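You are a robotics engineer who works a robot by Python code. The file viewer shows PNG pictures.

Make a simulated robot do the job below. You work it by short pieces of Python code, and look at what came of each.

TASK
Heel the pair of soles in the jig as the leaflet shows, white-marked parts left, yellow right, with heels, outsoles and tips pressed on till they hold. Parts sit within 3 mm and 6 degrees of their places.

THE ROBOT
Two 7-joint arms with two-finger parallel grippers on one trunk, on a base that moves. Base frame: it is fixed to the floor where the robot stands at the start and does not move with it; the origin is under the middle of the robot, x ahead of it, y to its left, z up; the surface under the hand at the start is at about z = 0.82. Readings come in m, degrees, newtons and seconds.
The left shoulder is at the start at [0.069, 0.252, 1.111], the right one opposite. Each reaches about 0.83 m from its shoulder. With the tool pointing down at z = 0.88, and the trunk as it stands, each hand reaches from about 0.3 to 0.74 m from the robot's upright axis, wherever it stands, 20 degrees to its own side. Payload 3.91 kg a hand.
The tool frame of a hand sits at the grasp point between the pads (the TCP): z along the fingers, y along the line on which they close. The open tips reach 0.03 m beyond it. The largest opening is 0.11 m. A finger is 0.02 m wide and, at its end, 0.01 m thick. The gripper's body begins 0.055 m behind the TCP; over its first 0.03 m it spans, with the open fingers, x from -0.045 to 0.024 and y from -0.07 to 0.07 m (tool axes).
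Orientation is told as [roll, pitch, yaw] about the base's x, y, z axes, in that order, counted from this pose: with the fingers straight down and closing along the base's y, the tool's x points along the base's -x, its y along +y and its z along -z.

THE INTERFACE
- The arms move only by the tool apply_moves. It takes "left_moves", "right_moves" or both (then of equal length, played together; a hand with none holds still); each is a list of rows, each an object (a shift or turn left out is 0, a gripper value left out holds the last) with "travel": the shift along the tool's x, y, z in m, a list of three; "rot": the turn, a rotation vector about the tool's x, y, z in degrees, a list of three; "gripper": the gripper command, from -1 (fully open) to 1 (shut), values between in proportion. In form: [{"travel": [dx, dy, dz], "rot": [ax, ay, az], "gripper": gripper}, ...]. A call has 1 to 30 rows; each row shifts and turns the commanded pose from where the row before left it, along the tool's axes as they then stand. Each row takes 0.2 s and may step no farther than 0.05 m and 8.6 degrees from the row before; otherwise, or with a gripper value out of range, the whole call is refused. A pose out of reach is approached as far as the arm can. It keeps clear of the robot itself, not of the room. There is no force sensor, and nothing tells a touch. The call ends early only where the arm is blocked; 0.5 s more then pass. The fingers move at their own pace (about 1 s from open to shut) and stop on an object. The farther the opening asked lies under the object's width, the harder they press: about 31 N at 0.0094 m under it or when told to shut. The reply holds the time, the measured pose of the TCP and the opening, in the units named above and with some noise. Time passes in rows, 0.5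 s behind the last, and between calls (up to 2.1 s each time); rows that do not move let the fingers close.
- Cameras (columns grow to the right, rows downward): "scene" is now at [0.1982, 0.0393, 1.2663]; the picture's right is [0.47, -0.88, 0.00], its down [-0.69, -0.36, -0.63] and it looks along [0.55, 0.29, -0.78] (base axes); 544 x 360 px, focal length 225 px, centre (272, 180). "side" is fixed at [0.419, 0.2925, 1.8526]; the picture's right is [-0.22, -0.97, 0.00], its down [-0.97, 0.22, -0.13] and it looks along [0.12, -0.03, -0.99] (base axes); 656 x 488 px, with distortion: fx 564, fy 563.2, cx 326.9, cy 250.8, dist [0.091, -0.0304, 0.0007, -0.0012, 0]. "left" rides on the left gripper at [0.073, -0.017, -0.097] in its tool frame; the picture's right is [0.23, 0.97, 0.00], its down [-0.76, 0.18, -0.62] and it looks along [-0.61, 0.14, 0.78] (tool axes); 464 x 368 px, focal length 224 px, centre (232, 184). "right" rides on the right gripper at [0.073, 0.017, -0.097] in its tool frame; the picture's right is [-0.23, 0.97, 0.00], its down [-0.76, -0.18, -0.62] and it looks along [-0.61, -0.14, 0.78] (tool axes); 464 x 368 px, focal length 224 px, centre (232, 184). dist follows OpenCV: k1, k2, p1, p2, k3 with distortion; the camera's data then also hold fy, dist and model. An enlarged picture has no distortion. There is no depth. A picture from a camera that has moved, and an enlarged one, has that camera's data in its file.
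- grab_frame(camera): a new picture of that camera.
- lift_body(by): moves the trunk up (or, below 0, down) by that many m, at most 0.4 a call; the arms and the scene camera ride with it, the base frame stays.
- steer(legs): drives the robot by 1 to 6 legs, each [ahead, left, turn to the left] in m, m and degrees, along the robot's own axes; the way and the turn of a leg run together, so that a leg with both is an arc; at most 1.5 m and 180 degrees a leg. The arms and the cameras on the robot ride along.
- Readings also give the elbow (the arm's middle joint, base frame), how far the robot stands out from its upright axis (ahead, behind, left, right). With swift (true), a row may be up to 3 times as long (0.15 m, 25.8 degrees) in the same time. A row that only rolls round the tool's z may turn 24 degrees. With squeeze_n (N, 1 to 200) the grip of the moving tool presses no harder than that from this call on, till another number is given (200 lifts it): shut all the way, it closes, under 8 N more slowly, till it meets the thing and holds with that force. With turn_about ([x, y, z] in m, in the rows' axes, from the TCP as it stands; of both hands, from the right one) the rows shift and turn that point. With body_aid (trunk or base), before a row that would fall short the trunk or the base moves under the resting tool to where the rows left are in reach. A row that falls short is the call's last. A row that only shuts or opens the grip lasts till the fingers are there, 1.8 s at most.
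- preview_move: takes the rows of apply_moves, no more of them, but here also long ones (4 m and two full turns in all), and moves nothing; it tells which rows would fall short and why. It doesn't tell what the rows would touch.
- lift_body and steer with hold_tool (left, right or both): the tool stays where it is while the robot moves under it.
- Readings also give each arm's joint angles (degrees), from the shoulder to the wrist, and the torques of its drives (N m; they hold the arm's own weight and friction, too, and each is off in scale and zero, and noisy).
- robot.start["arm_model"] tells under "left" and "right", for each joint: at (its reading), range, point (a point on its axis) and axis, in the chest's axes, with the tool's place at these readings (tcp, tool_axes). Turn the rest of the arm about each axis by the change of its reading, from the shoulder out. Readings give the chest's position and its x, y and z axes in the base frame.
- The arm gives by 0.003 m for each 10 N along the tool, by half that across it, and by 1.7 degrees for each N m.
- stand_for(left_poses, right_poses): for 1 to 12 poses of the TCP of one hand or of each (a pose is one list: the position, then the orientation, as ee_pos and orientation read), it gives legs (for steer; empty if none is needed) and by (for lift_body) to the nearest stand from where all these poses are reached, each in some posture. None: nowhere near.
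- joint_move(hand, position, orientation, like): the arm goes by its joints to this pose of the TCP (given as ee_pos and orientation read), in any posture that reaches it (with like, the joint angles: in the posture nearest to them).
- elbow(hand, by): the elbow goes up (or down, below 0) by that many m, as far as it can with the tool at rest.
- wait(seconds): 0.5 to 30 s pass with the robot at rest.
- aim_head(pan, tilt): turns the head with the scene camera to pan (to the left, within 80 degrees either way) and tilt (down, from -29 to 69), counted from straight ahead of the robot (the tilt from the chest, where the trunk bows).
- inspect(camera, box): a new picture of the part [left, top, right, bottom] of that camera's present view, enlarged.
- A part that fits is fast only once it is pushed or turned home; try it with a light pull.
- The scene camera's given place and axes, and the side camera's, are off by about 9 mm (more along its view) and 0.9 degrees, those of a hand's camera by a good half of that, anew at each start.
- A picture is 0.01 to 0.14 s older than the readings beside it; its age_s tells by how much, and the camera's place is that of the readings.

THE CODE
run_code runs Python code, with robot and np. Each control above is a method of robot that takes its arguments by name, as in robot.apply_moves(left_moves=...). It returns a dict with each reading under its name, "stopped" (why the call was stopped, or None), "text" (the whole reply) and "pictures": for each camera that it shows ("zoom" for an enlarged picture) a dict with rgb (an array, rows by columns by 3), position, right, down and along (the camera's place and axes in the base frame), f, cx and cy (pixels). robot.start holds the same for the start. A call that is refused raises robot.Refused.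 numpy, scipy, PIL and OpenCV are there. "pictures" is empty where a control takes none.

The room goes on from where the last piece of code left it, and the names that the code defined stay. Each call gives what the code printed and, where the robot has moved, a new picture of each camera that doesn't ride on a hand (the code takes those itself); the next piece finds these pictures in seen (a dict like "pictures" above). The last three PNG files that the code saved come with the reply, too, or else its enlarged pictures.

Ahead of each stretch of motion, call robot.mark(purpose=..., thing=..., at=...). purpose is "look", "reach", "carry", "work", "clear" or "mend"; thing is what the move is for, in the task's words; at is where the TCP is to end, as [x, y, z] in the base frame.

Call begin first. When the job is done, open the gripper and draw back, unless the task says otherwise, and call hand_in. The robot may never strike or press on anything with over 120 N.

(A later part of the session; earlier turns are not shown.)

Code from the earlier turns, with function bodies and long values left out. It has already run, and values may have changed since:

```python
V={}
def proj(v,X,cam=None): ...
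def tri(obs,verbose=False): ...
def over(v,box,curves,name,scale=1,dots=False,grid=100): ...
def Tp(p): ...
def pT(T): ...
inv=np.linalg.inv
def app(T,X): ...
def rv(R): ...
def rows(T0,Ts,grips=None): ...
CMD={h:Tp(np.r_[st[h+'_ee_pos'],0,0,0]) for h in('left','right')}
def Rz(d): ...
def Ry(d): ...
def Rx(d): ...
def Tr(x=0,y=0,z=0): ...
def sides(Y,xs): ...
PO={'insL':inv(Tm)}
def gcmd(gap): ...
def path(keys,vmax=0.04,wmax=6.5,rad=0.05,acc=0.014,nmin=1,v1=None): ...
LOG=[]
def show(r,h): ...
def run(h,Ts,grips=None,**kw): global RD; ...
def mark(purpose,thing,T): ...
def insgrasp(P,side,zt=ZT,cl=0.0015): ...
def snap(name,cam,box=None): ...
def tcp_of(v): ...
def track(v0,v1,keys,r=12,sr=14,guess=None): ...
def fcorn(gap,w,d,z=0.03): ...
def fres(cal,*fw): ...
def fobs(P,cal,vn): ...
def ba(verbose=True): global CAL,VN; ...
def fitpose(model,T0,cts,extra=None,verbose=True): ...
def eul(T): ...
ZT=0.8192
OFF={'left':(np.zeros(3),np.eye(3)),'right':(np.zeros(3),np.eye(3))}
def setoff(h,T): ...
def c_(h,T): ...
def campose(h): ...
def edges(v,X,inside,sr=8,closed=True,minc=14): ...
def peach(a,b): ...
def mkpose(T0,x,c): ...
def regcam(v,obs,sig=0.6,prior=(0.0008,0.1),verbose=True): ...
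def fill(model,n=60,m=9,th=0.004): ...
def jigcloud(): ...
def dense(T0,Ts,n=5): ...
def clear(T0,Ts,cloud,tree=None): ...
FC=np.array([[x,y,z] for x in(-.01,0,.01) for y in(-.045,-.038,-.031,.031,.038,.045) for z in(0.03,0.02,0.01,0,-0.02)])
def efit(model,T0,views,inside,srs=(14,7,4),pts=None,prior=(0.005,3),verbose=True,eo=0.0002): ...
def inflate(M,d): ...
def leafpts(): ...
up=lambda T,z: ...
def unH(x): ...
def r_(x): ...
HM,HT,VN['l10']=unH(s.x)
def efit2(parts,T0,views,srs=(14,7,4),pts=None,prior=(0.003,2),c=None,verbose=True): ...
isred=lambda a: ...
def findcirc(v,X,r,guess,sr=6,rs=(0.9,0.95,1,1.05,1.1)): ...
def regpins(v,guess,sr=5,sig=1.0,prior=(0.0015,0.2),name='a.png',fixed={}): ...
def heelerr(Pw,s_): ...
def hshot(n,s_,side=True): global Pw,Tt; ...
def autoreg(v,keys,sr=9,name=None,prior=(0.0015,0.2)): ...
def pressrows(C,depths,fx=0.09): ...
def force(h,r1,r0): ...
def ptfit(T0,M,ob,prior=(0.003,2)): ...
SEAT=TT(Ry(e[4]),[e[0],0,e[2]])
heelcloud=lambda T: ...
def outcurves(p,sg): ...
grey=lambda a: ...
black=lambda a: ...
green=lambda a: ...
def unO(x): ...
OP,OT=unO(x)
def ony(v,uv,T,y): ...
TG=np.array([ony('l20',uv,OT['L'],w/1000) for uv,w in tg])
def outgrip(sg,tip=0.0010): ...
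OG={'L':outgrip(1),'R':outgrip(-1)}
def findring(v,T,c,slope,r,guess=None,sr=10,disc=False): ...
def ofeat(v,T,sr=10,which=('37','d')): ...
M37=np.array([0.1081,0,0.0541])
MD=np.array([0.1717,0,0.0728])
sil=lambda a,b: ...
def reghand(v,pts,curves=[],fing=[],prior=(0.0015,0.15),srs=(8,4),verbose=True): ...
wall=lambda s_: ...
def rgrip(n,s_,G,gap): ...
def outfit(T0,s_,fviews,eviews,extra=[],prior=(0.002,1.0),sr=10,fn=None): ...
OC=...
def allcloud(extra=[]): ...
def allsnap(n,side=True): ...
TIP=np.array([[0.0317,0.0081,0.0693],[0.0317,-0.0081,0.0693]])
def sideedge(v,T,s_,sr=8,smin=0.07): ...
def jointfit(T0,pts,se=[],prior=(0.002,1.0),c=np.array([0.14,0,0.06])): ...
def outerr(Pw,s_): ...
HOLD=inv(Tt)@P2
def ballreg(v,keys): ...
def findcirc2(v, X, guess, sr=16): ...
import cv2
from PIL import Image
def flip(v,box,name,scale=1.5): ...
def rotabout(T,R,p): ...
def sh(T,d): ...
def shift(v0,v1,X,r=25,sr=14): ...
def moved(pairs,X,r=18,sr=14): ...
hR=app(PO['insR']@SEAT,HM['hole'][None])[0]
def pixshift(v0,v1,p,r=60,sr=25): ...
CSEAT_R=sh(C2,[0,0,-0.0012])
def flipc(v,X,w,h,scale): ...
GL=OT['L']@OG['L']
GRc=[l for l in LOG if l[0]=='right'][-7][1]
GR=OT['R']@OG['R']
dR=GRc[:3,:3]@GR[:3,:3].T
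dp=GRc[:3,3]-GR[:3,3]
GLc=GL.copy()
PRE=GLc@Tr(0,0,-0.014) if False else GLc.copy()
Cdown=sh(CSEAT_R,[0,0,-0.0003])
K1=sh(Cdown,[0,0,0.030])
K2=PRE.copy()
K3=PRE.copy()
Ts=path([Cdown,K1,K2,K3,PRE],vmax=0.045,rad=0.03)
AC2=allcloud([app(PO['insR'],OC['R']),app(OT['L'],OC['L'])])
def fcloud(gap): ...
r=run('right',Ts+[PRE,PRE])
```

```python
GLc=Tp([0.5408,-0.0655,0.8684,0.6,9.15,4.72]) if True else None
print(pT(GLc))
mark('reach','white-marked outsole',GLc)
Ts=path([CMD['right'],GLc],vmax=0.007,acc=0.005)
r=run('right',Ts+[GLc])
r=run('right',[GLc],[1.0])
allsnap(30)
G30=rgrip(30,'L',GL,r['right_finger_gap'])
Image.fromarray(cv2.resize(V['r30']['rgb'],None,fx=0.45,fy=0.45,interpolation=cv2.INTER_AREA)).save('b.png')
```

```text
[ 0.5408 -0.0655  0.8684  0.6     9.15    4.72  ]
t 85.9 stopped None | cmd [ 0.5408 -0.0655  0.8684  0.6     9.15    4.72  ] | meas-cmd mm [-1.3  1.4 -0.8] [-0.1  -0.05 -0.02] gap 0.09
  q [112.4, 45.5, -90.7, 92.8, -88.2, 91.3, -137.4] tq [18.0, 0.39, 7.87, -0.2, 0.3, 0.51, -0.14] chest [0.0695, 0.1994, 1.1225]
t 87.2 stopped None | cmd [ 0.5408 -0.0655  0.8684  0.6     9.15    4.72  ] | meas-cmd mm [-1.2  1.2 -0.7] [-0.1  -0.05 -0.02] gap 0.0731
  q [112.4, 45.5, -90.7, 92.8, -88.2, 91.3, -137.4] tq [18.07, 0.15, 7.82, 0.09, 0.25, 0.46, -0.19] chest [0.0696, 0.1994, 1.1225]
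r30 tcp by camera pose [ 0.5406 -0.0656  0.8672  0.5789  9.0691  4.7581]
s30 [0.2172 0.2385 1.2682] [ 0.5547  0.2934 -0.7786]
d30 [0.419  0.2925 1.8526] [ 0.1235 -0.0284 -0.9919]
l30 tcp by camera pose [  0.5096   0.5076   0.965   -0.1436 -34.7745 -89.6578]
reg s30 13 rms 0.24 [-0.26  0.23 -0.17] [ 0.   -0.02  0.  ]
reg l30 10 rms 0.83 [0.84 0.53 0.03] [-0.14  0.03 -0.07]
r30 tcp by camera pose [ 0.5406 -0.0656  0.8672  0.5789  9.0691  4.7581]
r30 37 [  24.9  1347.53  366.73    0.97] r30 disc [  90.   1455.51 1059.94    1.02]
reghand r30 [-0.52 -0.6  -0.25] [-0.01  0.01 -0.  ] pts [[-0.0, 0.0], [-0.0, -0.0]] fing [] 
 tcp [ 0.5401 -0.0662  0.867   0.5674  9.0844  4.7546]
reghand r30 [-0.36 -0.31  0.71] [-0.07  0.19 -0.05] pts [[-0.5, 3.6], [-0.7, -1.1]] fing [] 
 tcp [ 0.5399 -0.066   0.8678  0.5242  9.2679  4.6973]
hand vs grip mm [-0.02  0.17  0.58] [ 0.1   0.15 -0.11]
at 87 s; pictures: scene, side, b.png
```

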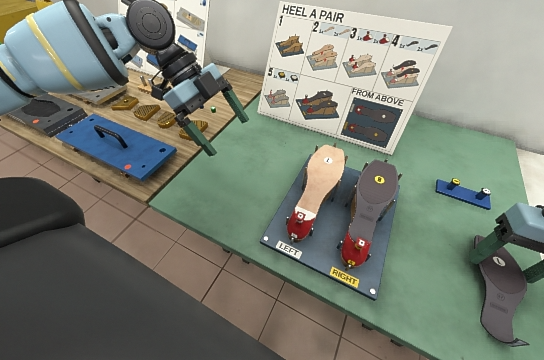

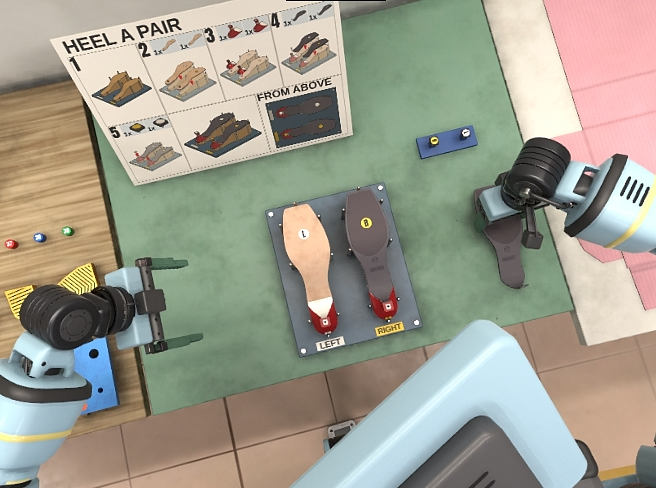

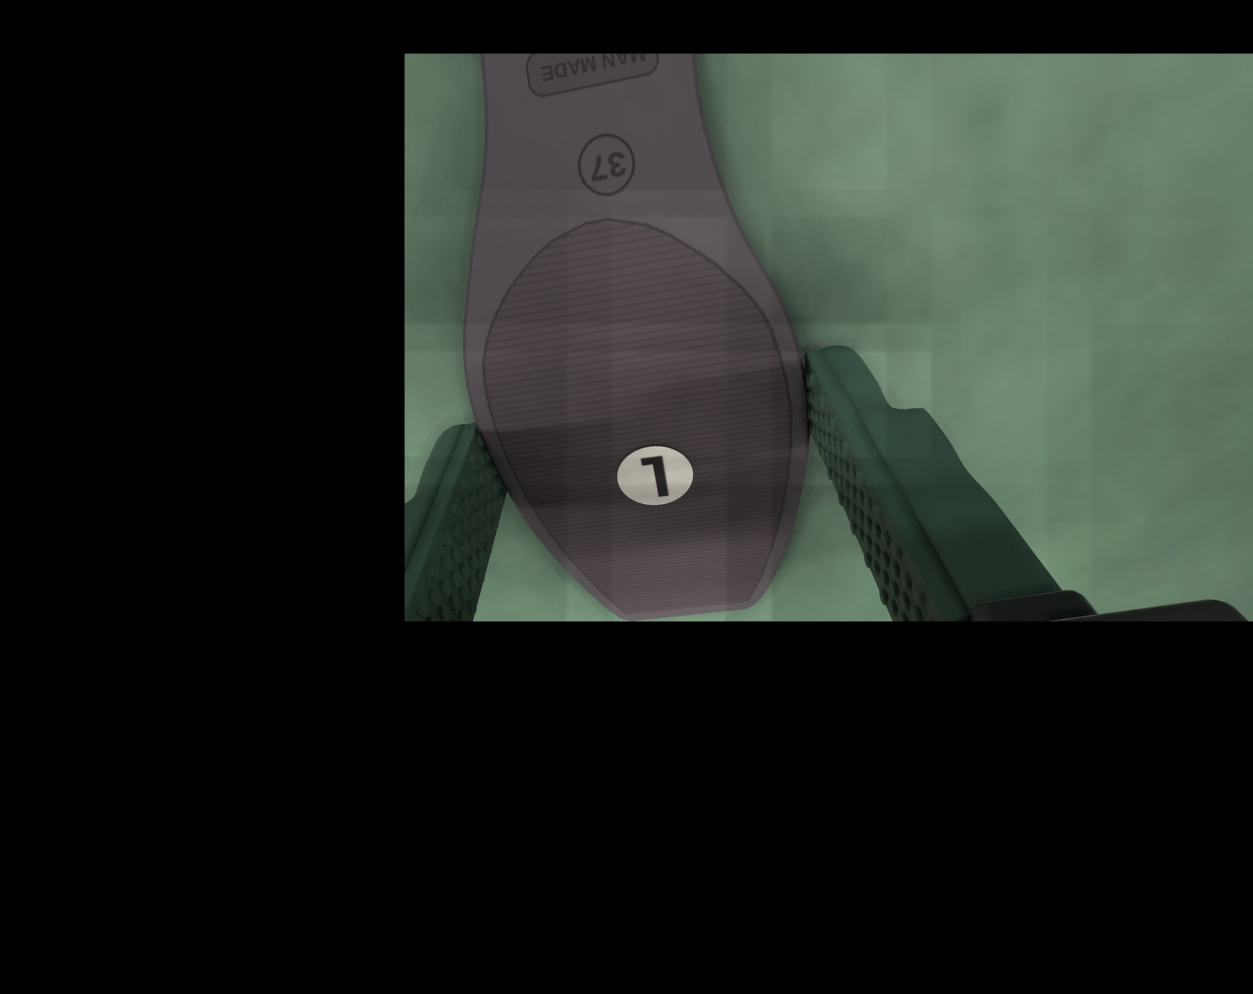

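```python
print(TIP,TG)
for v in ['s29','s30','d29','d30']:
    a=V[v]['rgb']; p=proj(v,app(OT['L'],M37[None]))[0].astype(int); print(v,p,a[p[1],p[0]] if p[1]<a.shape[0] and p[0]<a.shape[1] else None)
p=proj('d30',app(OT['L'],np.array([[0.06,0,0.04]])))[0]/6; print(p)
snap('d30b','side',[int(p[0])-50,int(p[1])-50,int(p[0])+50,int(p[1])+40])
snap('s30b','scene',[450,200,544,360])
regs=[k for k in V if k[0]=='s' or k[0]=='d']; print(regs)
for k in regs:
    a=V[k]['rgb']; p=proj(k,app(OT['L'],np.array([[0.045,0,0.04]])))[0].astype(int)
    if 0<=p[1]<a.shape[0] and 0<=p[0]<a.shape[1] and a[p[1],p[0]].sum()>0: print('has',k,p)
```

```text
[[ 0.0317  0.0081  0.0693]
 [ 0.0317 -0.0081  0.0693]] [[0.0311 0.0083 0.0702]
 [0.0311 0.0068 0.0627]
 [0.0314 0.0055 0.0546]
 [0.0324 0.0055 0.0494]
 [0.0341 0.0065 0.0431]
 [0.037  0.009  0.0379]
 [0.0423 0.013  0.0331]
 [0.0513 0.019  0.0295]
 [0.0607 0.022  0.0282]]
s29 [3006 1782] [0 0 0]
s30 [3006 1782] [0 0 0]
d29 [3042 1451] [0 0 0]
d30 [3042 1451] [0 0 0]
[514.0703 268.413 ]
d30b [0.419  0.2925 1.8526] [ 0.1235 -0.0284 -0.9919]
s30b [0.2172 0.2385 1.2682] [ 0.5547  0.2934 -0.7786]
['side0', 'scene0', 's1', 's2', 'd2', 's3', 'd3', 's4', 'd4', 's5', 'd5', 's6', 'd6', 's7', 'd7', 's8', 'd8', 's9', 's10', 's11', 's12', 'd12', 'd13', 'd14', 'd15', 'd15b', 's15', 's16', 'd16', 's17', 'd17', 's19', 'd19', 's20', 'd20', 's21', 'd21', 's22', 's23', 'd23', 's24', 'd24', 's25', 'd25', 's26', 'd26', 's27', 'd27', 's28', 'd28', 's29', 'd29', 's30', 'd30', 'd30b', 's30b']
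has side0 [3101 1656]
has scene0 [2258 1588]
has s8 [2257 1588]
has s9 [3037 2031]
has s20 [3045 2034]
has d20 [3101 1656]
has s21 [3042 2033]
has d21 [3101 1656]
has s22 [3042 2033]
has s23 [3042 2033]
has d30b [3101 1656]
has s30b [3029 2029]
at 87 s; pictures: 1645_zoom.png, 1646_zoom.png, 1647_zoom.png
```

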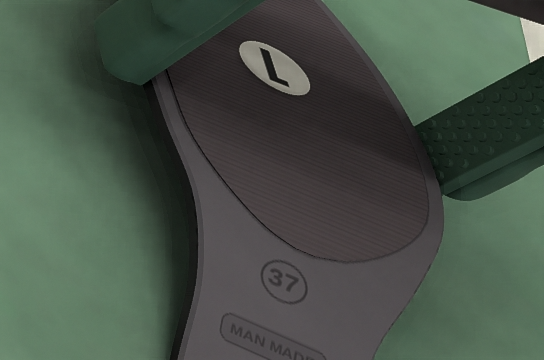

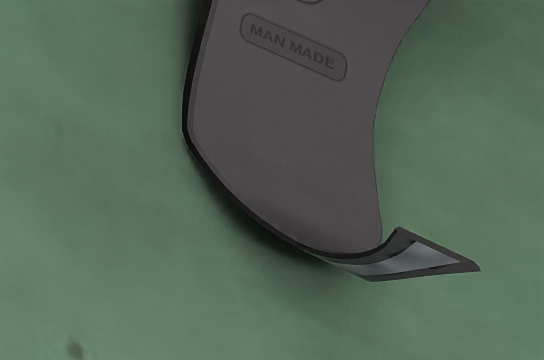

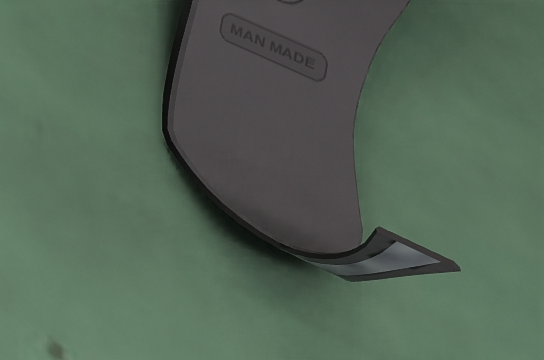

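```python
for k in ['position','right','down','along']:
    V['s30b'][k]=V['s30'][k].copy(); V['d30b'][k]=V['d30'][k].copy()
Xt=app(OT['L'],np.array([[0.0317,0.0,0.0693]]))[0]
dT=moved([('s21','s30b'),('d21','d30b')],Xt,40,20)
X37=app(OT['L'],M37[None])[0]
d37=moved([('s21','s30b'),('d21','d30b')],X37,30,20)
Xd=app(OT['L'],MD[None])[0]
dD=moved([('s21','s30b')],Xd,45,20)
print(type(G30))
print(pT(tcp_of('r30')), pT(inv(OT['L'])@tcp_of('r30')))
print(pT(tcp_of('r23')), pT(inv(OT['R'])@tcp_of('r23')), pT(inv(HOLD)))
```

```text
moved mm [-0.08  0.09  0.21] res [-0.  -0.   0.1  0. ] ncc [0.98, 0.99]
moved mm [-0.11  0.21  0.24] res [-0.2 -0.2  0.4  0.1] ncc [0.97, 0.94]
moved mm [-0.04  0.04 -0.06] res [ 0. -0.] ncc [0.99]
<class 'numpy.ndarray'>
[ 0.5399 -0.066   0.8678  0.5242  9.2679  4.6973] [ 0.1585 -0.0004  0.0976 -0.2956 -2.8455  3.8111]
[ 0.5373  0.0394  0.8686 -0.3537  9.2949 -2.7409] [ 0.1573  0.0011  0.0983  0.3777 -2.5957 -3.531 ] [ 0.1576  0.001   0.0973  0.1403 -2.6292 -3.6583]
at 87 s; pictures: none, as the robot has not moved
```

```python
PO['insR']=sh(PO['insR'],[0.00045,0.00015,0])
HR=inv(OT['R'])@tcp_of('r23'); HL=inv(OT['L'])@tcp_of('r30')
predR=PO['insR']@HR
print(pT(predR),pT(CSEAT_R))
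dp=CSEAT_R[:3,3]-predR[:3,3]; dR=CSEAT_R[:3,:3]@predR[:3,:3].T
predL=PO['insL']@HL
CL=predL.copy(); CL[:3,3]+=dp*np.array([0.7,0.7,0.3]); CL[:3,:3]=dR@CL[:3,:3]
print(pT(predL),pT(CL))
HOLD=inv(HL)
cloudL=np.vstack([app(HOLD,OC['L']),fcloud(0.073)])
AC3=allcloud([app(PO['insR'],OC['R'])])
C0=CMD['right'].copy()
HOV=sh(CL,[0.0008,0,0.015])
K1=sh(C0,[0.002,0,0.03])
K2=sh(CL,[0.002,0,0.058]); K2[1,3]=0.03
K3=sh(CL,[0.003,0,0.058])
Ts=path([C0,K1,K2,K3,HOV],vmax=0.045,rad=0.025)
for T in Ts: print(pT(T))
print(clear(C0,Ts,cloudL,AC3))
print(min(app(T,cloudL)[:,2].min() for T in Ts[:3]),[round(app(T,cloudL)[:,2].min()-ZT,4) for T in Ts[:4]])
pv=robot.preview_move(right_moves=rows(C0,Ts)); print(pv['text'][:400])
```

```text
[ 0.5608  0.1806  0.9322  0.4038 -2.4687 -2.7219] [ 0.561   0.1809  0.9309 -0.22   -2.7211 -2.4543]
[ 0.5605  0.2884  0.9315 -0.2859 -2.7679  4.5328] [ 0.5606  0.2887  0.9311 -0.9367 -2.9395  4.8046]
[ 0.5415 -0.0654  0.878   0.5977  9.1323  4.7199]
[ 0.5438 -0.0596  0.9005  0.5046  8.404   4.7158]
[ 0.5492 -0.0349  0.9275  0.1064  5.2732  4.7118]
[ 0.5558 -0.0031  0.9577 -0.4033  1.2506  4.7386]
[ 0.5617  0.0309  0.9849 -0.8653 -2.3813  4.7935]
[ 0.5628  0.0747  0.9891 -0.9367 -2.9395  4.8046]
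[ 0.563   0.119   0.9891 -0.9367 -2.9395  4.8046]
[ 0.5632  0.1633  0.9891 -0.9367 -2.9395  4.8046]
[ 0.5633  0.2077  0.9891 -0.9367 -2.9395  4.8046]
[ 0.5635  0.252   0.9891 -0.9367 -2.9395  4.8046]
[ 0.5631  0.2856  0.9787 -0.9367 -2.9395  4.8046]
[ 0.5619  0.2887  0.9558 -0.9367 -2.9395  4.8046]
[ 0.5614  0.2887  0.9461 -0.9367 -2.9395  4.8046]
[155.8 150.1 126.1 102.5  84.2  58.7  42.2  23.7  23.6  28.5  17.8   4.3   1.3]
0.8296252465182763 [np.float64(0.0104), np.float64(0.0316), np.float64(0.0529), np.float64(0.0759)]
every row is in reach
at 87 s; pictures: scene, side
```

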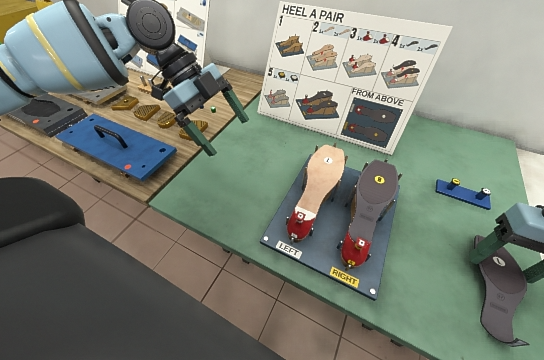

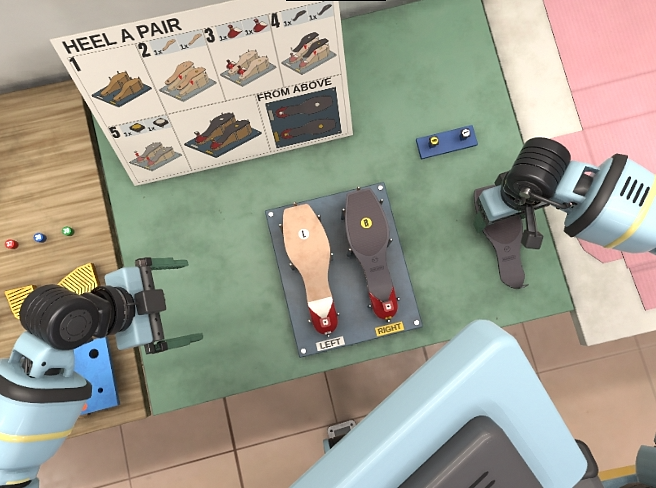

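```python
pgL=app(CL,np.array([[0,0,0.028]]))[0]
CL=rotabout(CL,Rx(0.4),pgL)
HOV=sh(CL,[0.0015,0,0.0165])
K2=sh(CL,[0.002,0,0.058]); K2[1,3]=0.03
K3=sh(CL,[0.004,0,0.058])
Ts=path([C0,K1,K2,K3,HOV],vmax=0.043,rad=0.022,acc=0.011)
print(clear(C0,Ts,cloudL,AC3)); print([pT(T)[:3] for T in Ts[-5:]])
mark('carry','white-marked outsole',CL)
r=run('right',Ts+[HOV,HOV])
allsnap(31); snap('r31','right',[100,0,464,230])
print(pixshift('r30','r31',(1347.5,366.7),70),pixshift('r30','r31',(1455.5,1059.9),90))
flip('l31',[700,1000,1950,1700],'a.png',1.25)
Image.fromarray(cv2.resize(V['r31']['rgb'][:1400,500:],None,fx=0.6,fy=0.6,interpolation=cv2.INTER_AREA)).save('b.png')
Image.fromarray(V['s31']['rgb'][675:1775,1484:2884]).save('c.png')
```

```text
[156.  153.2 135.9 111.4  92.   70.8  49.8  29.9  23.7  24.2  26.6  14.6   4.8   2.8]
[array([0.5641, 0.2251, 0.9891]), array([0.5645, 0.2658, 0.9891]), array([0.5637, 0.2879, 0.9739]), array([0.5626, 0.2885, 0.9553]), array([0.5621, 0.2885, 0.9476])]
t 90.5 stopped None | cmd [ 0.5621  0.2885  0.9476 -0.5376 -2.9729  4.784 ] | meas-cmd mm [-0.5  2.9 -1.3] [-0.06 -0.23  0.22] gap 0.0731
  q [122.4, -6.5, -89.5, 63.0, -90.3, 90.8, -115.4] tq [19.75, 0.53, 6.78, -1.04, 0.15, 0.33, -0.13] chest [0.0724, 0.1991, 1.1177]
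r31 tcp by camera pose [ 0.5621  0.291   0.9456 -0.6196 -2.9976  5.059 ]
s31 [0.2188 0.2386 1.2632] [ 0.5546  0.2934 -0.7787]
d31 [0.419  0.2925 1.8526] [ 0.1235 -0.0284 -0.9919]
l31 tcp by camera pose [  0.5096   0.5076   0.965   -0.1402 -34.7819 -89.6659]
reg s31 7 rms 0.22 [-0.19  0.11 -0.19] [ 0.01 -0.02  0.01]
reg l31 5 rms 0.86 [-0.32 -0.14 -0.39] [-0.15 -0.06  0.05]
r31 tcp by camera pose [ 0.5621  0.291   0.9456 -0.6196 -2.9976  5.059 ]
[0.03 0.12 0.95] [0.01 0.17 0.97]
at 91 s; pictures: scene, side, a.png, b.png, c.png
```

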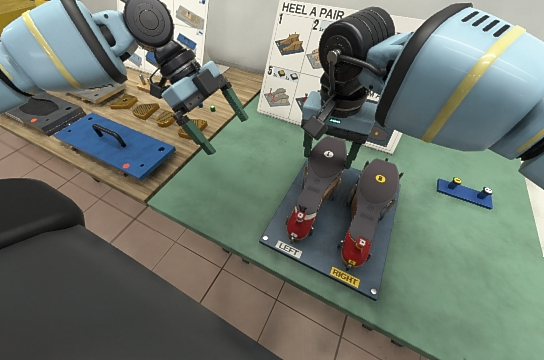

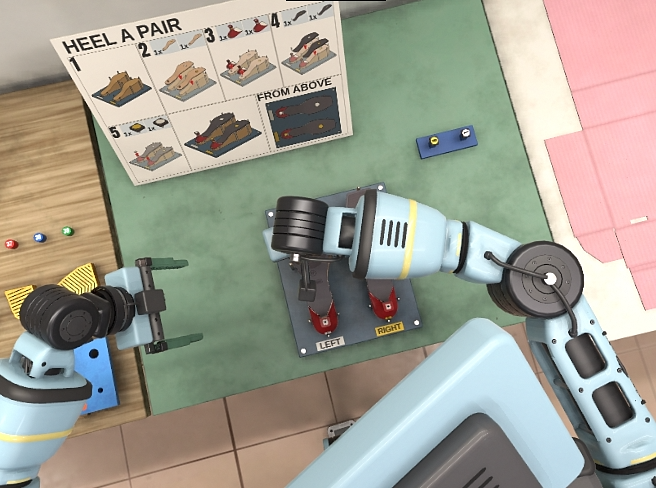

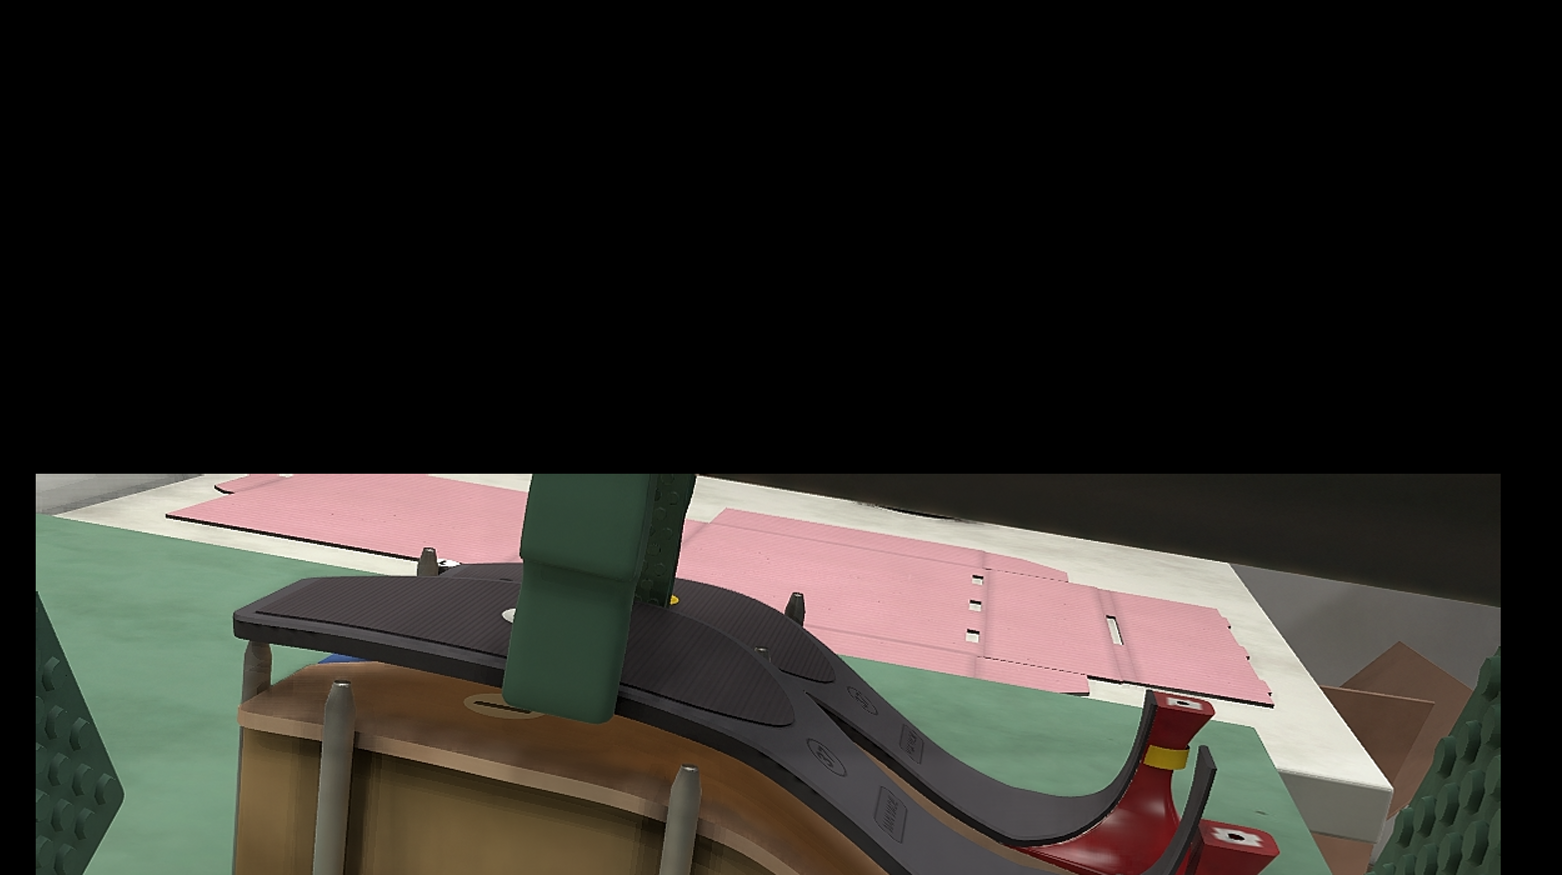

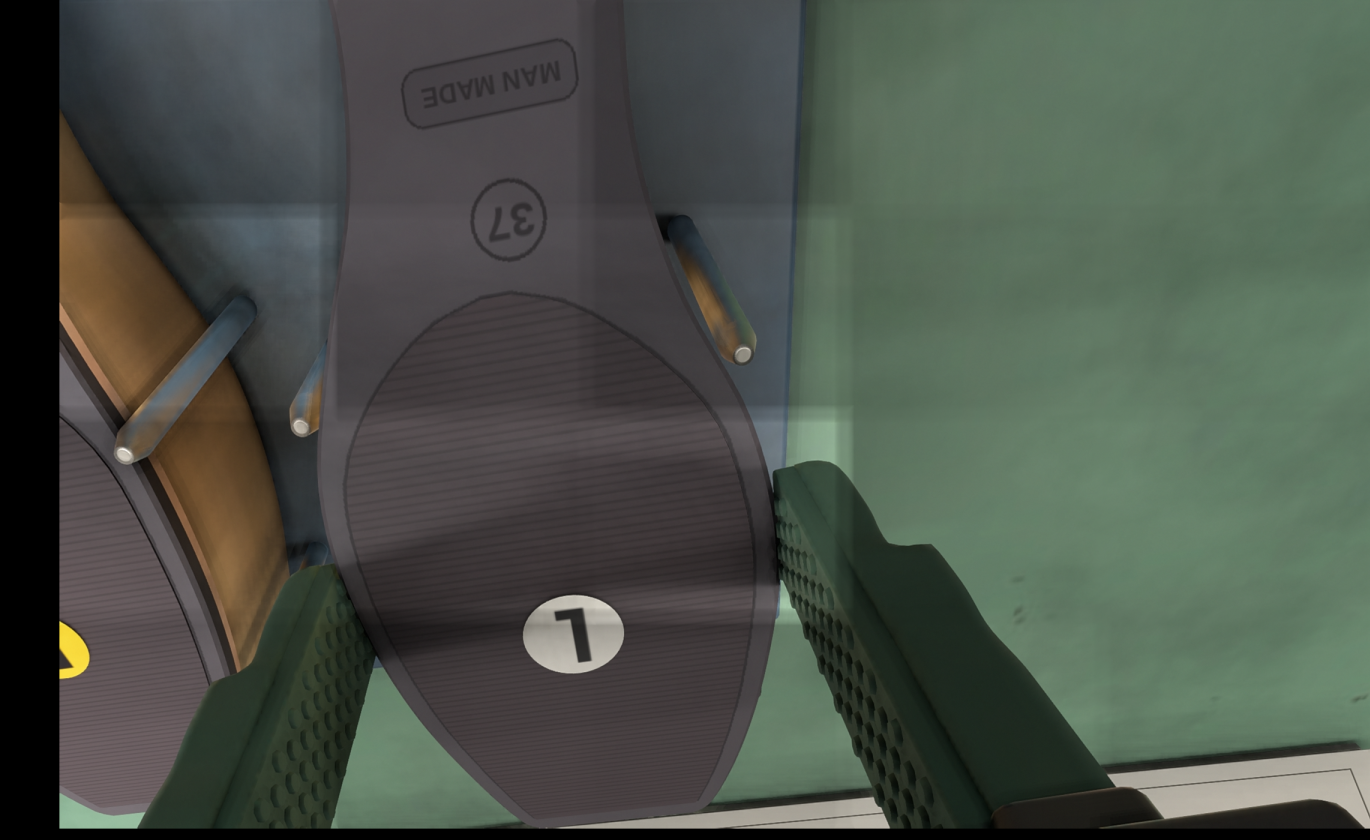

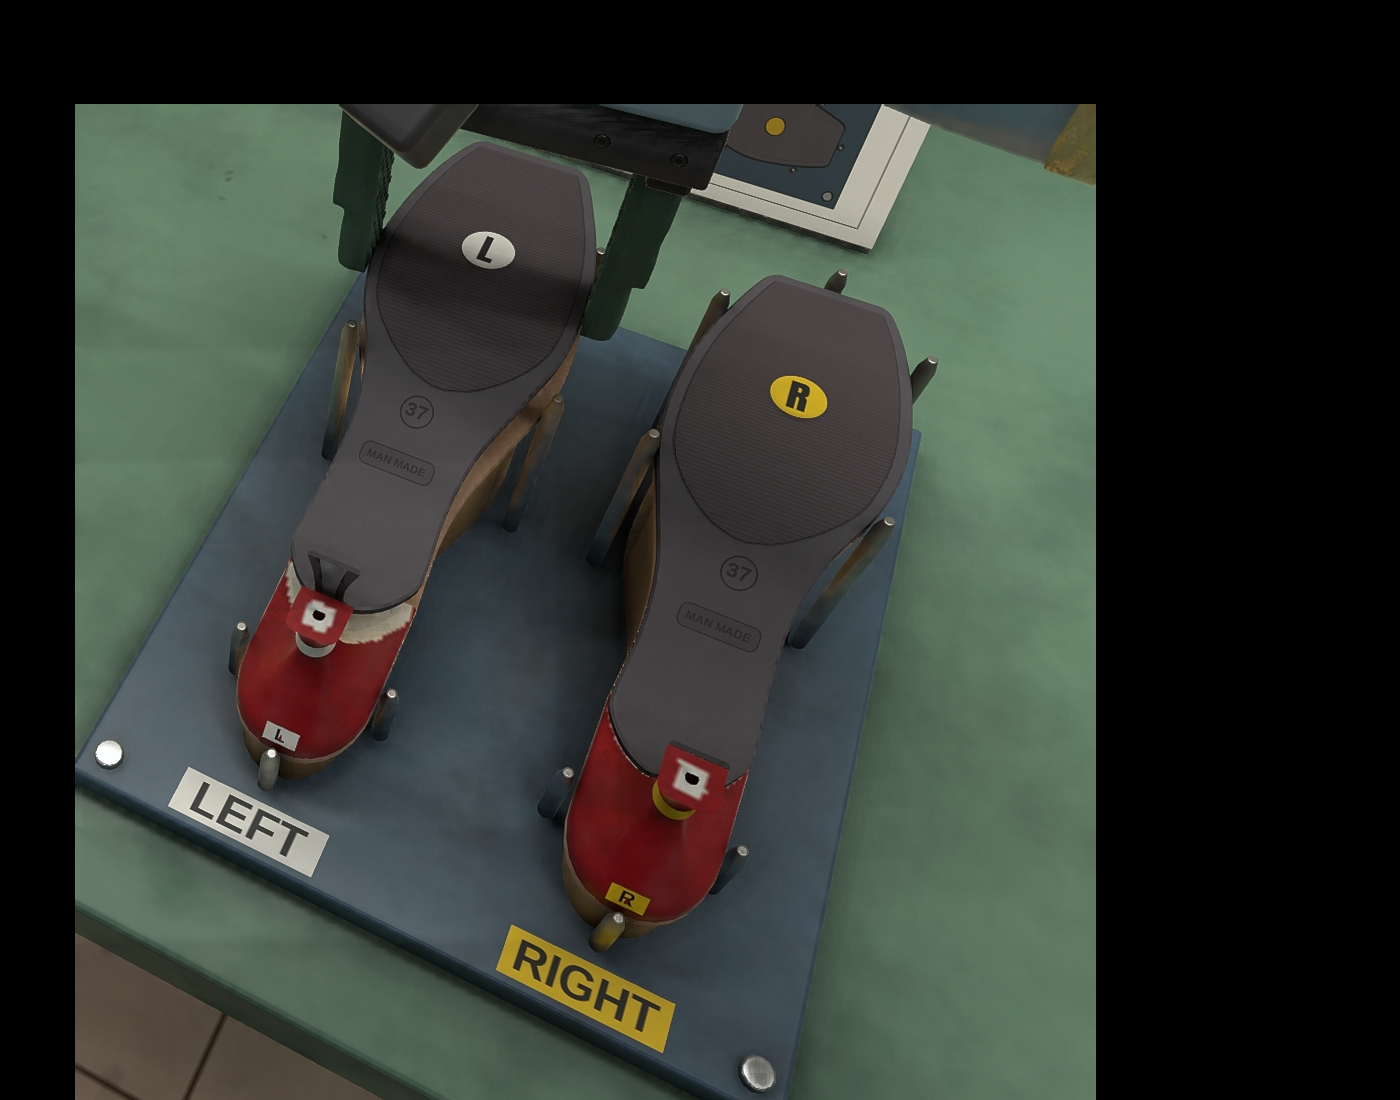

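```python
snap('l31b','left')
for k in ['position','right','down','along']: V['l31b'][k]=V['l31'][k].copy()
oR={v:ofeat(v,PO['insR']) for v in ['s29','d29']}
print(oR)
for k,M in (('37',M37),('d',MD)):
    X=tri({v:oR[v][k] for v in oR}) 
    X=X[0] if isinstance(X,tuple) else X
    print(k,app(inv(PO['insR']),np.atleast_2d(X)),M)
T0=sh(PO['insL'],[0.0015,0,0.0155])
o=ofeat('s31',T0,sr=14)
print(proj('s31',app(T0,np.array([M37,MD]))))
ballreg('r31',['Lb_l','Lb_r','Rb_l'])
Pw=tcp_of('r31')@HOLD
outerr(Pw,'L')
print(proj('s31',app(Pw,np.array([M37,MD]))))
tg=[app(Pw,np.vstack([TIP,TIP[:1]]))]
p=proj('d31',app(Pw,TIP)).mean(0).astype(int)
over('d31',[p[0]-110,p[1]-130,p[0]+110,p[1]+110],tg,'a.png',4)
p=proj('l31b',app(Pw,TIP)).mean(0).astype(int)
over('l31b',[p[0]-150,p[1]-230,p[0]+250,p[1]+60],tg,'b.png',3)
```

```text
l31b tcp by camera pose [  0.5096   0.5076   0.965   -0.1402 -34.7819 -89.6659]
s29 37 [  10.8  2218.73 1252.66    0.98] s29 disc [  31.9  2277.83 1078.02    1.02]
d29 37 [  12.2  2255.79 1517.7     0.98] d29 disc [  47.7  2204.01 1296.92    1.02]
{'s29': {'37': array([2218.7286, 1252.6615]), 'd': array([2277.8326, 1078.0247])}, 'd29': {'37': array([2255.7899, 1517.6966]), 'd': array([2204.0094, 1296.9207])}}
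37 [[0.1082 0.0001 0.0537]] [0.1081 0.     0.0541]
d [[0.1718 0.0005 0.0722]] [0.1717 0.     0.0728]
s31 37 [   7.5  1901.13 1087.25    0.98] s31 disc [  34.5  1972.57  924.72    1.02]
[[1904.6339 1088.2547]
 [1977.5704  926.7248]]
reg r31 3 rms 0.59 [-0.01 -0.85  0.77] [-0.01 -0.01 -0.1 ]
{'Lb_l': [-0.1, -0.0], 'Lb_r': [0.4, 1.0], 'Rb_l': [-0.4, -0.9]}
err tip/heel/ball/toe mm [[1.7, 0.5, 14.3], [1.9, 0.5, 14.5], [1.7, 1.4, 14.9], [1.7, 1.8, 15.2]] rot [-0.33 -0.26  0.41]
[[1901.8606 1088.2227]
 [1973.2929  926.1057]]
at 91 s; pictures: a.png, b.png
```

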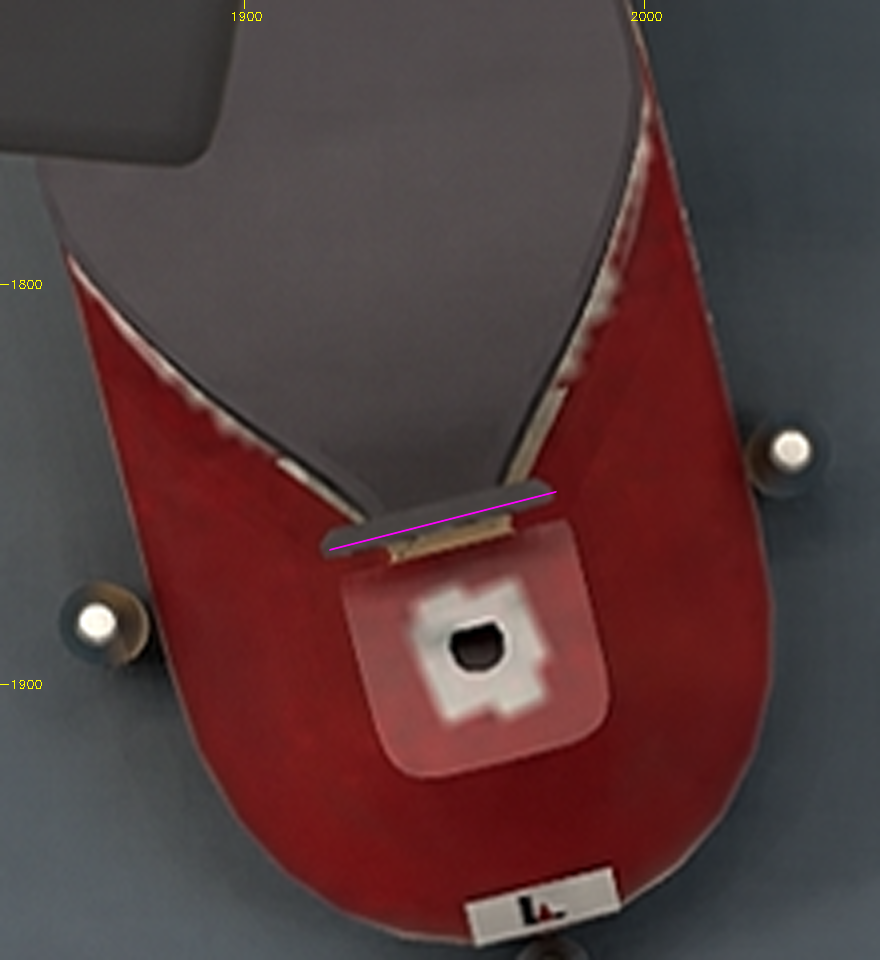

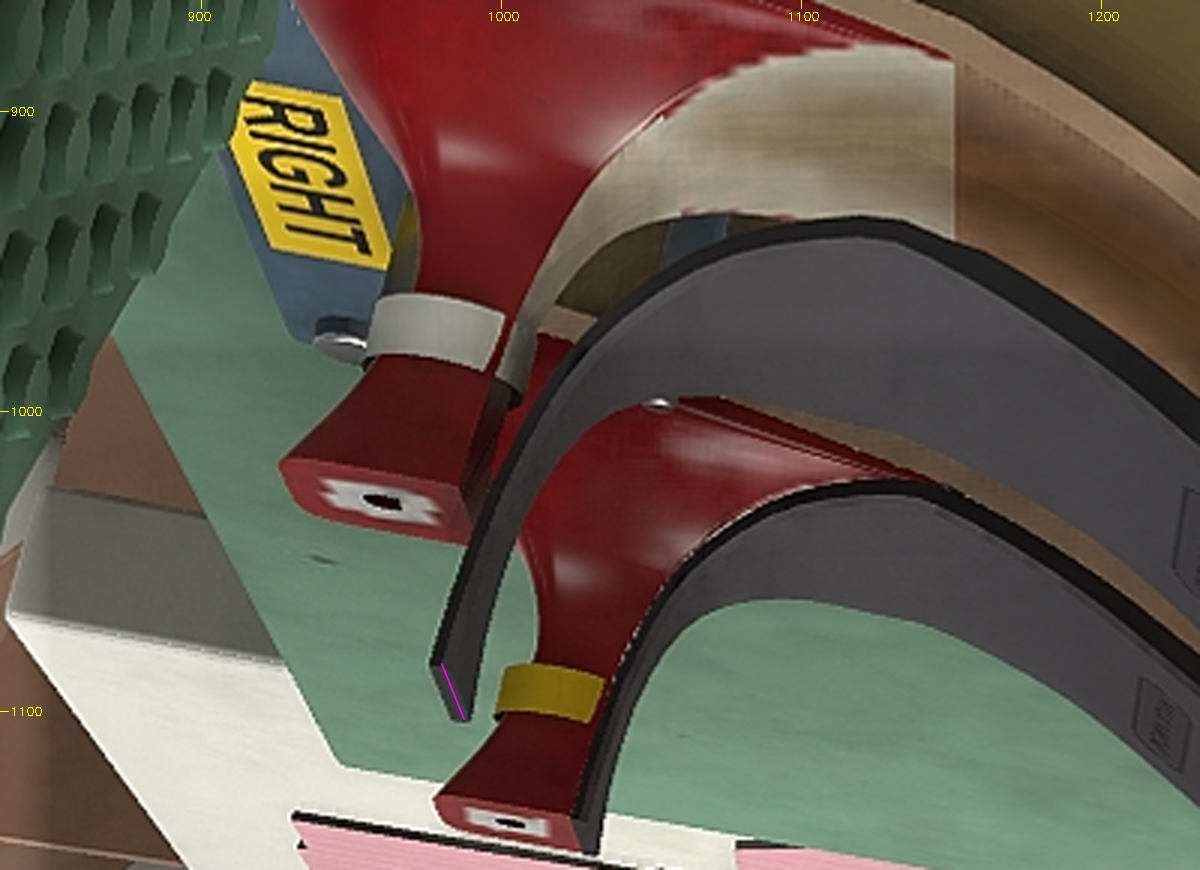

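```python
C0=CMD['right'].copy()
pg=app(C0,np.array([[0,0,0.028]]))[0]
C1=rotabout(C0,Rz(-0.38)@Ry(0.2)@Rx(0.25),pg)
D=[[-0.0007,-0.0013,-0.001],[-0.0009,-0.0015,-0.004],[-0.001,-0.0015,-0.008],[-0.0011,-0.0015,-0.0115],[-0.0014,-0.0015,-0.0137],[-0.0015,-0.0015,-0.0142]]
Ts=[sh(C1,d) for d in D]
r=run('right',Ts)
CS_oL=CMD['right'].copy()
print(force('right',LOG[-1][2],LOG[-2][2]))
allsnap(32); snap('r32','right',[100,0,464,230]); snap('l32b','left',[100,120,340,270])
for k in ['position','right','down','along']: V['l32b'][k]=V['l32'][k].copy()
print(pixshift('r31','r32',(1347.5,366.7),70),pixshift('r31','r32',(1455.5,1059.9),90))
hL=app(PO['insL']@SEAT,HM['hole'][None])[0]
moved([('s31','s32'),('d31','d32'),('l31b','l32b')],hL,14,20)
ballreg('r32',['Lb_l','Lb_r','Rb_l'])
outerr(tcp_of('r32')@HOLD,'L')
flip('l32b',[850,800,1850,1350],'a.png',1.55)
Image.fromarray(V['s32']['rgb'][775:1675,1584:2584]).save('c.png')
```

```text
t 92.0 stopped None | cmd [ 0.5607  0.2869  0.9334 -0.2715 -2.7944  4.3902] | meas-cmd mm [-0.3  2.7  0.8] [ 0.27 -0.01 -0.09] gap 0.0731
  q [121.0, -5.6, -89.9, 64.2, -90.8, 89.6, -114.5] tq [18.94, 0.35, 5.64, -0.78, -0.05, 0.74, -0.15] chest [0.0722, 0.1993, 1.1177]
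(array([-1.0822, -1.0022, -1.8883]), array([ 0.4712,  0.011 ,  0.2931, -0.0086, -0.0082, -0.0037, -0.    ]), array([-0.81, -0.18, -1.14,  0.26, -0.2 ,  0.41, -0.02]))
r32 tcp by camera pose [ 0.5604  0.2885  0.9318 -0.0394 -2.6788  4.4575]
s32 [0.2186 0.2389 1.2633] [ 0.5548  0.2933 -0.7786]
d32 [0.419  0.2925 1.8526] [ 0.1235 -0.0284 -0.9919]
l32 tcp by camera pose [  0.5094   0.5079   0.9649  -0.1449 -34.7871 -89.6504]
reg s32 8 rms 0.31 [-0.07  0.08 -0.36] [ 0.01 -0.02 -0.  ]
reg l32 7 rms 0.78 [ 0.98  0.27 -0.5 ] [-0.18  0.05 -0.05]
r32 tcp by camera pose [ 0.5604  0.2885  0.9318 -0.0394 -2.6788  4.4575]
l32b tcp by camera pose [  0.5094   0.5079   0.9649  -0.1449 -34.7871 -89.6504]
[2.87 1.07 0.9 ] [-0.18  1.02  0.99]
moved mm [-0.8   0.01  0.12] res [-0.3  0.3  0.1  0.8  1.   0.4] ncc [0.98, 0.98, 0.93]
reg r32 3 rms 0.24 [-0.02 -0.43  1.59] [-0.02 -0.01 -0.05]
{'Lb_l': [-0.0, -0.0], 'Lb_r': [0.3, 0.3], 'Rb_l': [-0.3, -0.3]}
err tip/heel/ball/toe mm [[-0.1, -0.1, 2.1], [-0.2, -0.0, 2.1], [-0.1, -0.4, 1.9], [-0.1, -0.5, 1.8]] rot [ 0.22  0.1  -0.11]
at 92 s; pictures: scene, side, a.png, c.png
```

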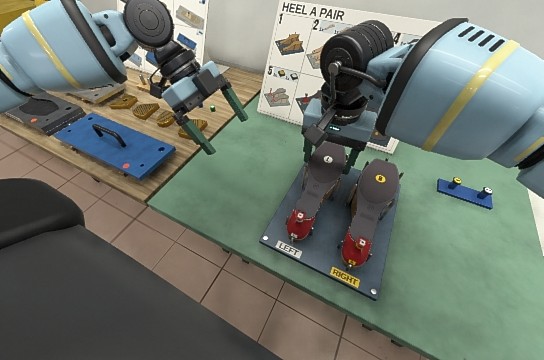

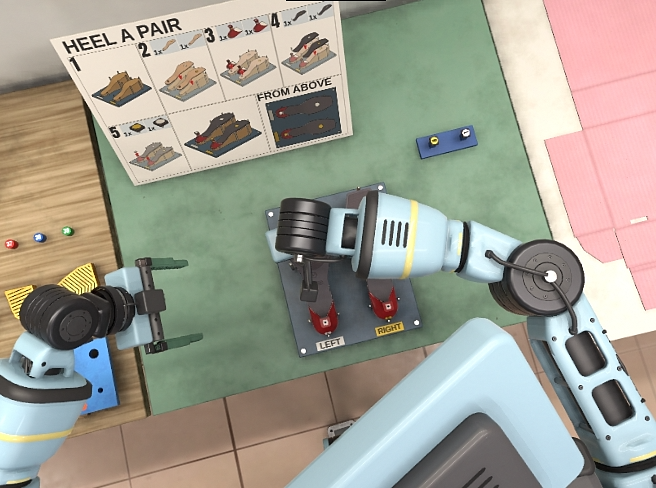

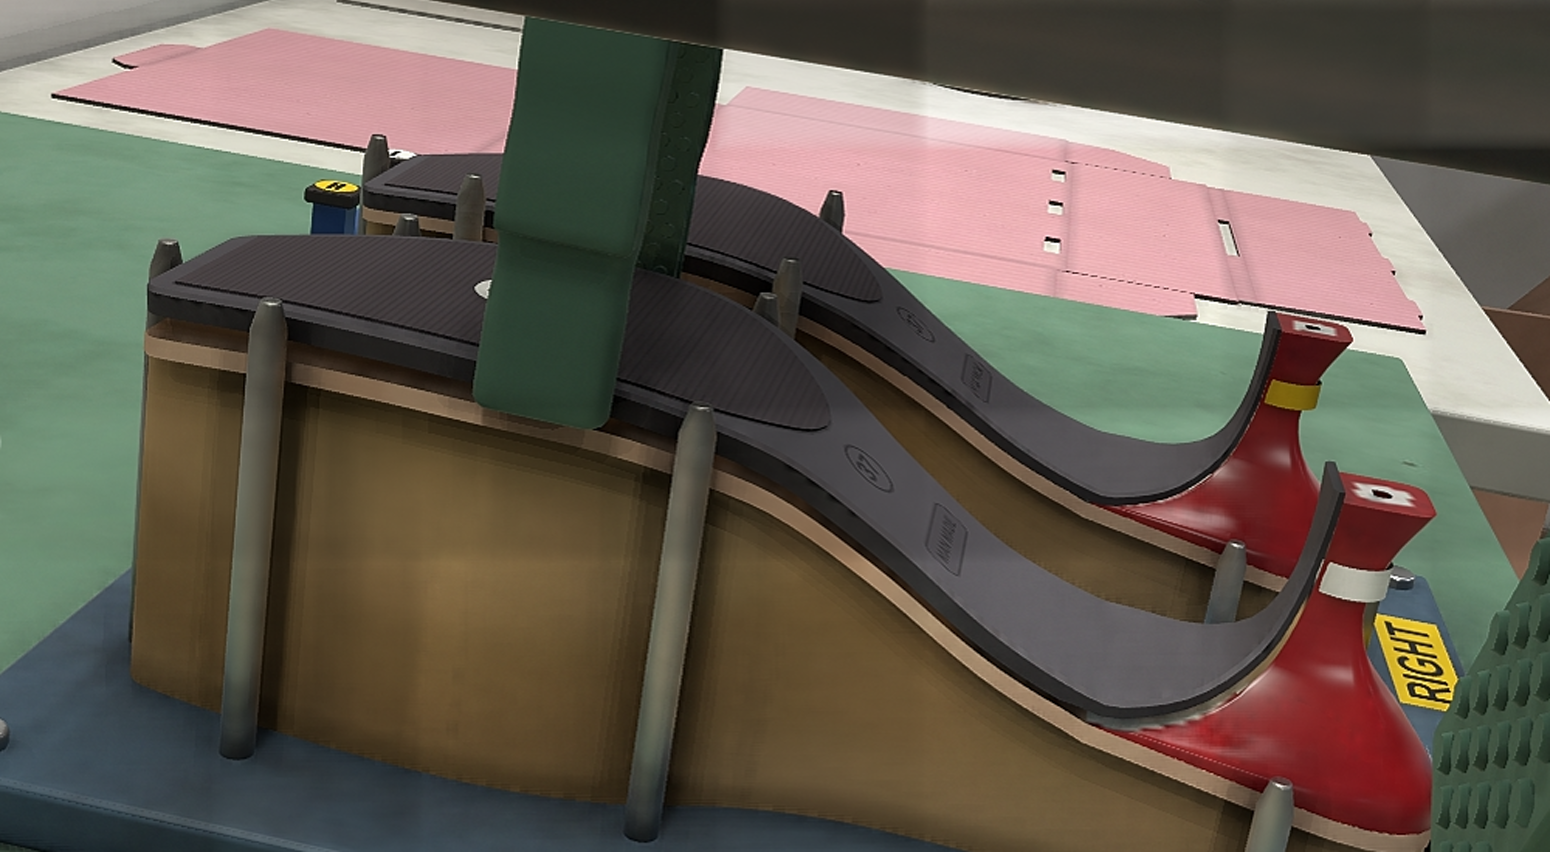

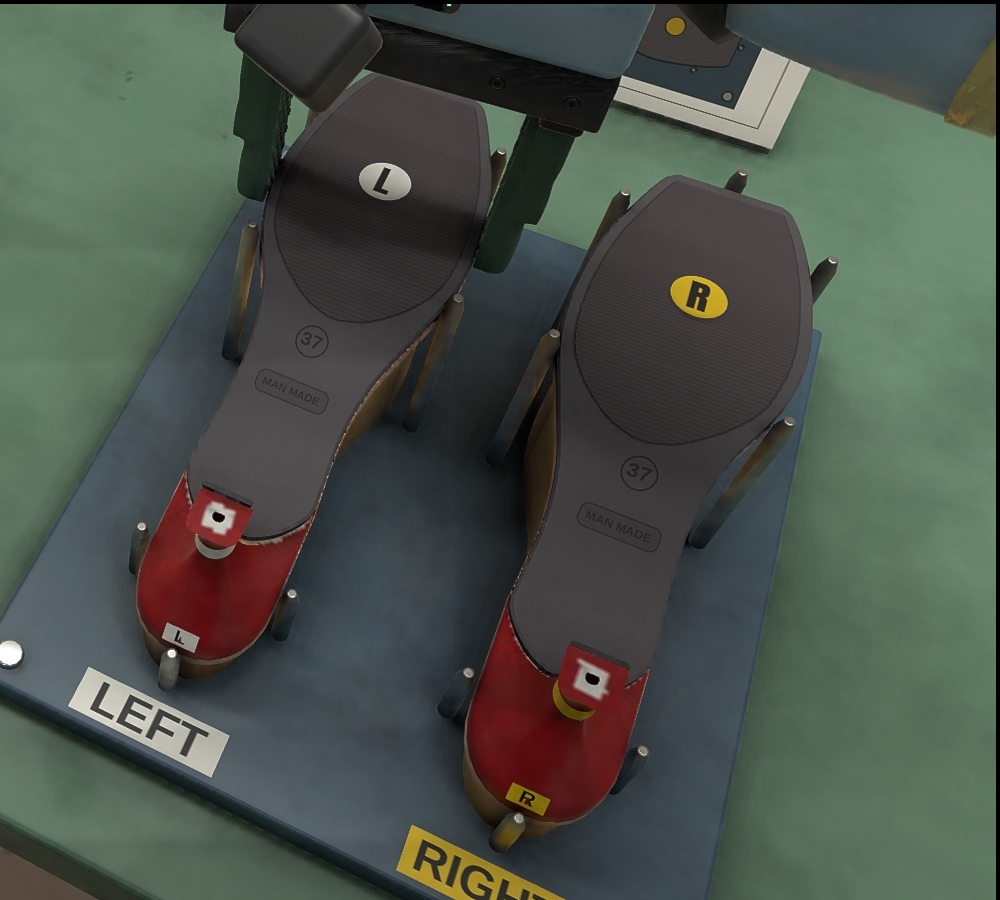

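```python
C2=sh(CS_oL,[0.0005,0.0002,0])
P=pressrows(C2,[0.0015,0.004,0.0065,0.0088,0.0095,0.0095])
mark('work','white-marked outsole',P[-1])
r=run('right',P)
print(force('right',LOG[-1][2],LOG[-2][2]))
def allsnap2(n):
    allsnap(n); snap('r%d'%n,'right',[100,0,464,230]); snap('l%db'%n,'left',[100,120,340,270])
    for k in ['position','right','down','along']: V['l%db'%n][k]=V['l%d'%n][k].copy()
allsnap2(33)
print(pixshift('r32','r33',(1350,367),70),pixshift('r32','r33',(1455.5,1060.9),90))
moved([('s32','s33'),('d32','d33'),('l32b','l33b')],hL,14,20)
ballreg('r33',['Lb_l','Lb_r','Rb_l'])
outerr(tcp_of('r33')@HOLD,'L')
flip('l33b',[850,800,1850,1350],'a.png',1.55)
```

```text
t 93.3 stopped None | cmd [ 0.5621  0.2871  0.9239 -0.2715 -2.7944  4.3902] | meas-cmd mm [-0.8  1.6  7.4] [ 0.17 -0.21 -0.09] gap 0.0731
  q [120.8, -5.7, -90.1, 64.1, -91.2, 89.3, -114.6] tq [12.82, 0.25, 1.76, -0.24, 0.02, 0.52, -0.08] chest [0.0708, 0.198, 1.1177]
(array([ -0.1979,   0.1176, -13.0134]), array([ 0.4723,  0.01  ,  0.2925, -0.0085, -0.0093, -0.004 , -0.    ]), array([-6.12, -0.1 , -3.88,  0.54,  0.07, -0.22,  0.07]))
r33 tcp by camera pose [ 0.5615  0.2874  0.9305 -0.0727 -2.9782  4.4436]
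s33 [0.2175 0.2385 1.2635] [ 0.5555  0.2934 -0.7781]
d33 [0.419  0.2925 1.8526] [ 0.1235 -0.0284 -0.9919]
l33 tcp by camera pose [  0.5086   0.5073   0.9655   0.0894 -34.738  -89.853 ]
reg s33 7 rms 0.22 [-0.25  0.14 -0.16] [ 0.   -0.02  0.01]
reg l33 7 rms 0.75 [ 0.69  0.58 -0.58] [-0.22  0.16  0.01]
r33 tcp by camera pose [ 0.5615  0.2874  0.9305 -0.0727 -2.9782  4.4436]
l33b tcp by camera pose [  0.5086   0.5073   0.9655   0.0894 -34.738  -89.853 ]
[-0.39 -1.02  0.92] [-0.03 -0.36  0.99]
moved mm [ 0.12 -0.04 -0.28] res [-0.1  0.2 -0.1 -0.4 -0.2  0. ] ncc [0.99, 1.0, 0.99]
reg r33 3 rms 0.33 [-1.11  0.7   0.64] [-0.02  0.01  0.  ]
{'Lb_l': [-0.0, -0.2], 'Lb_r': [0.4, 0.5], 'Rb_l': [-0.3, -0.3]}
err tip/heel/ball/toe mm [[0.0, -0.1, -0.8], [0.2, -0.0, -0.6], [0.0, -0.3, -0.3], [0.0, -0.4, -0.1]] rot [ 0.21 -0.18 -0.07]
at 93 s; pictures: scene, side, a.png
```

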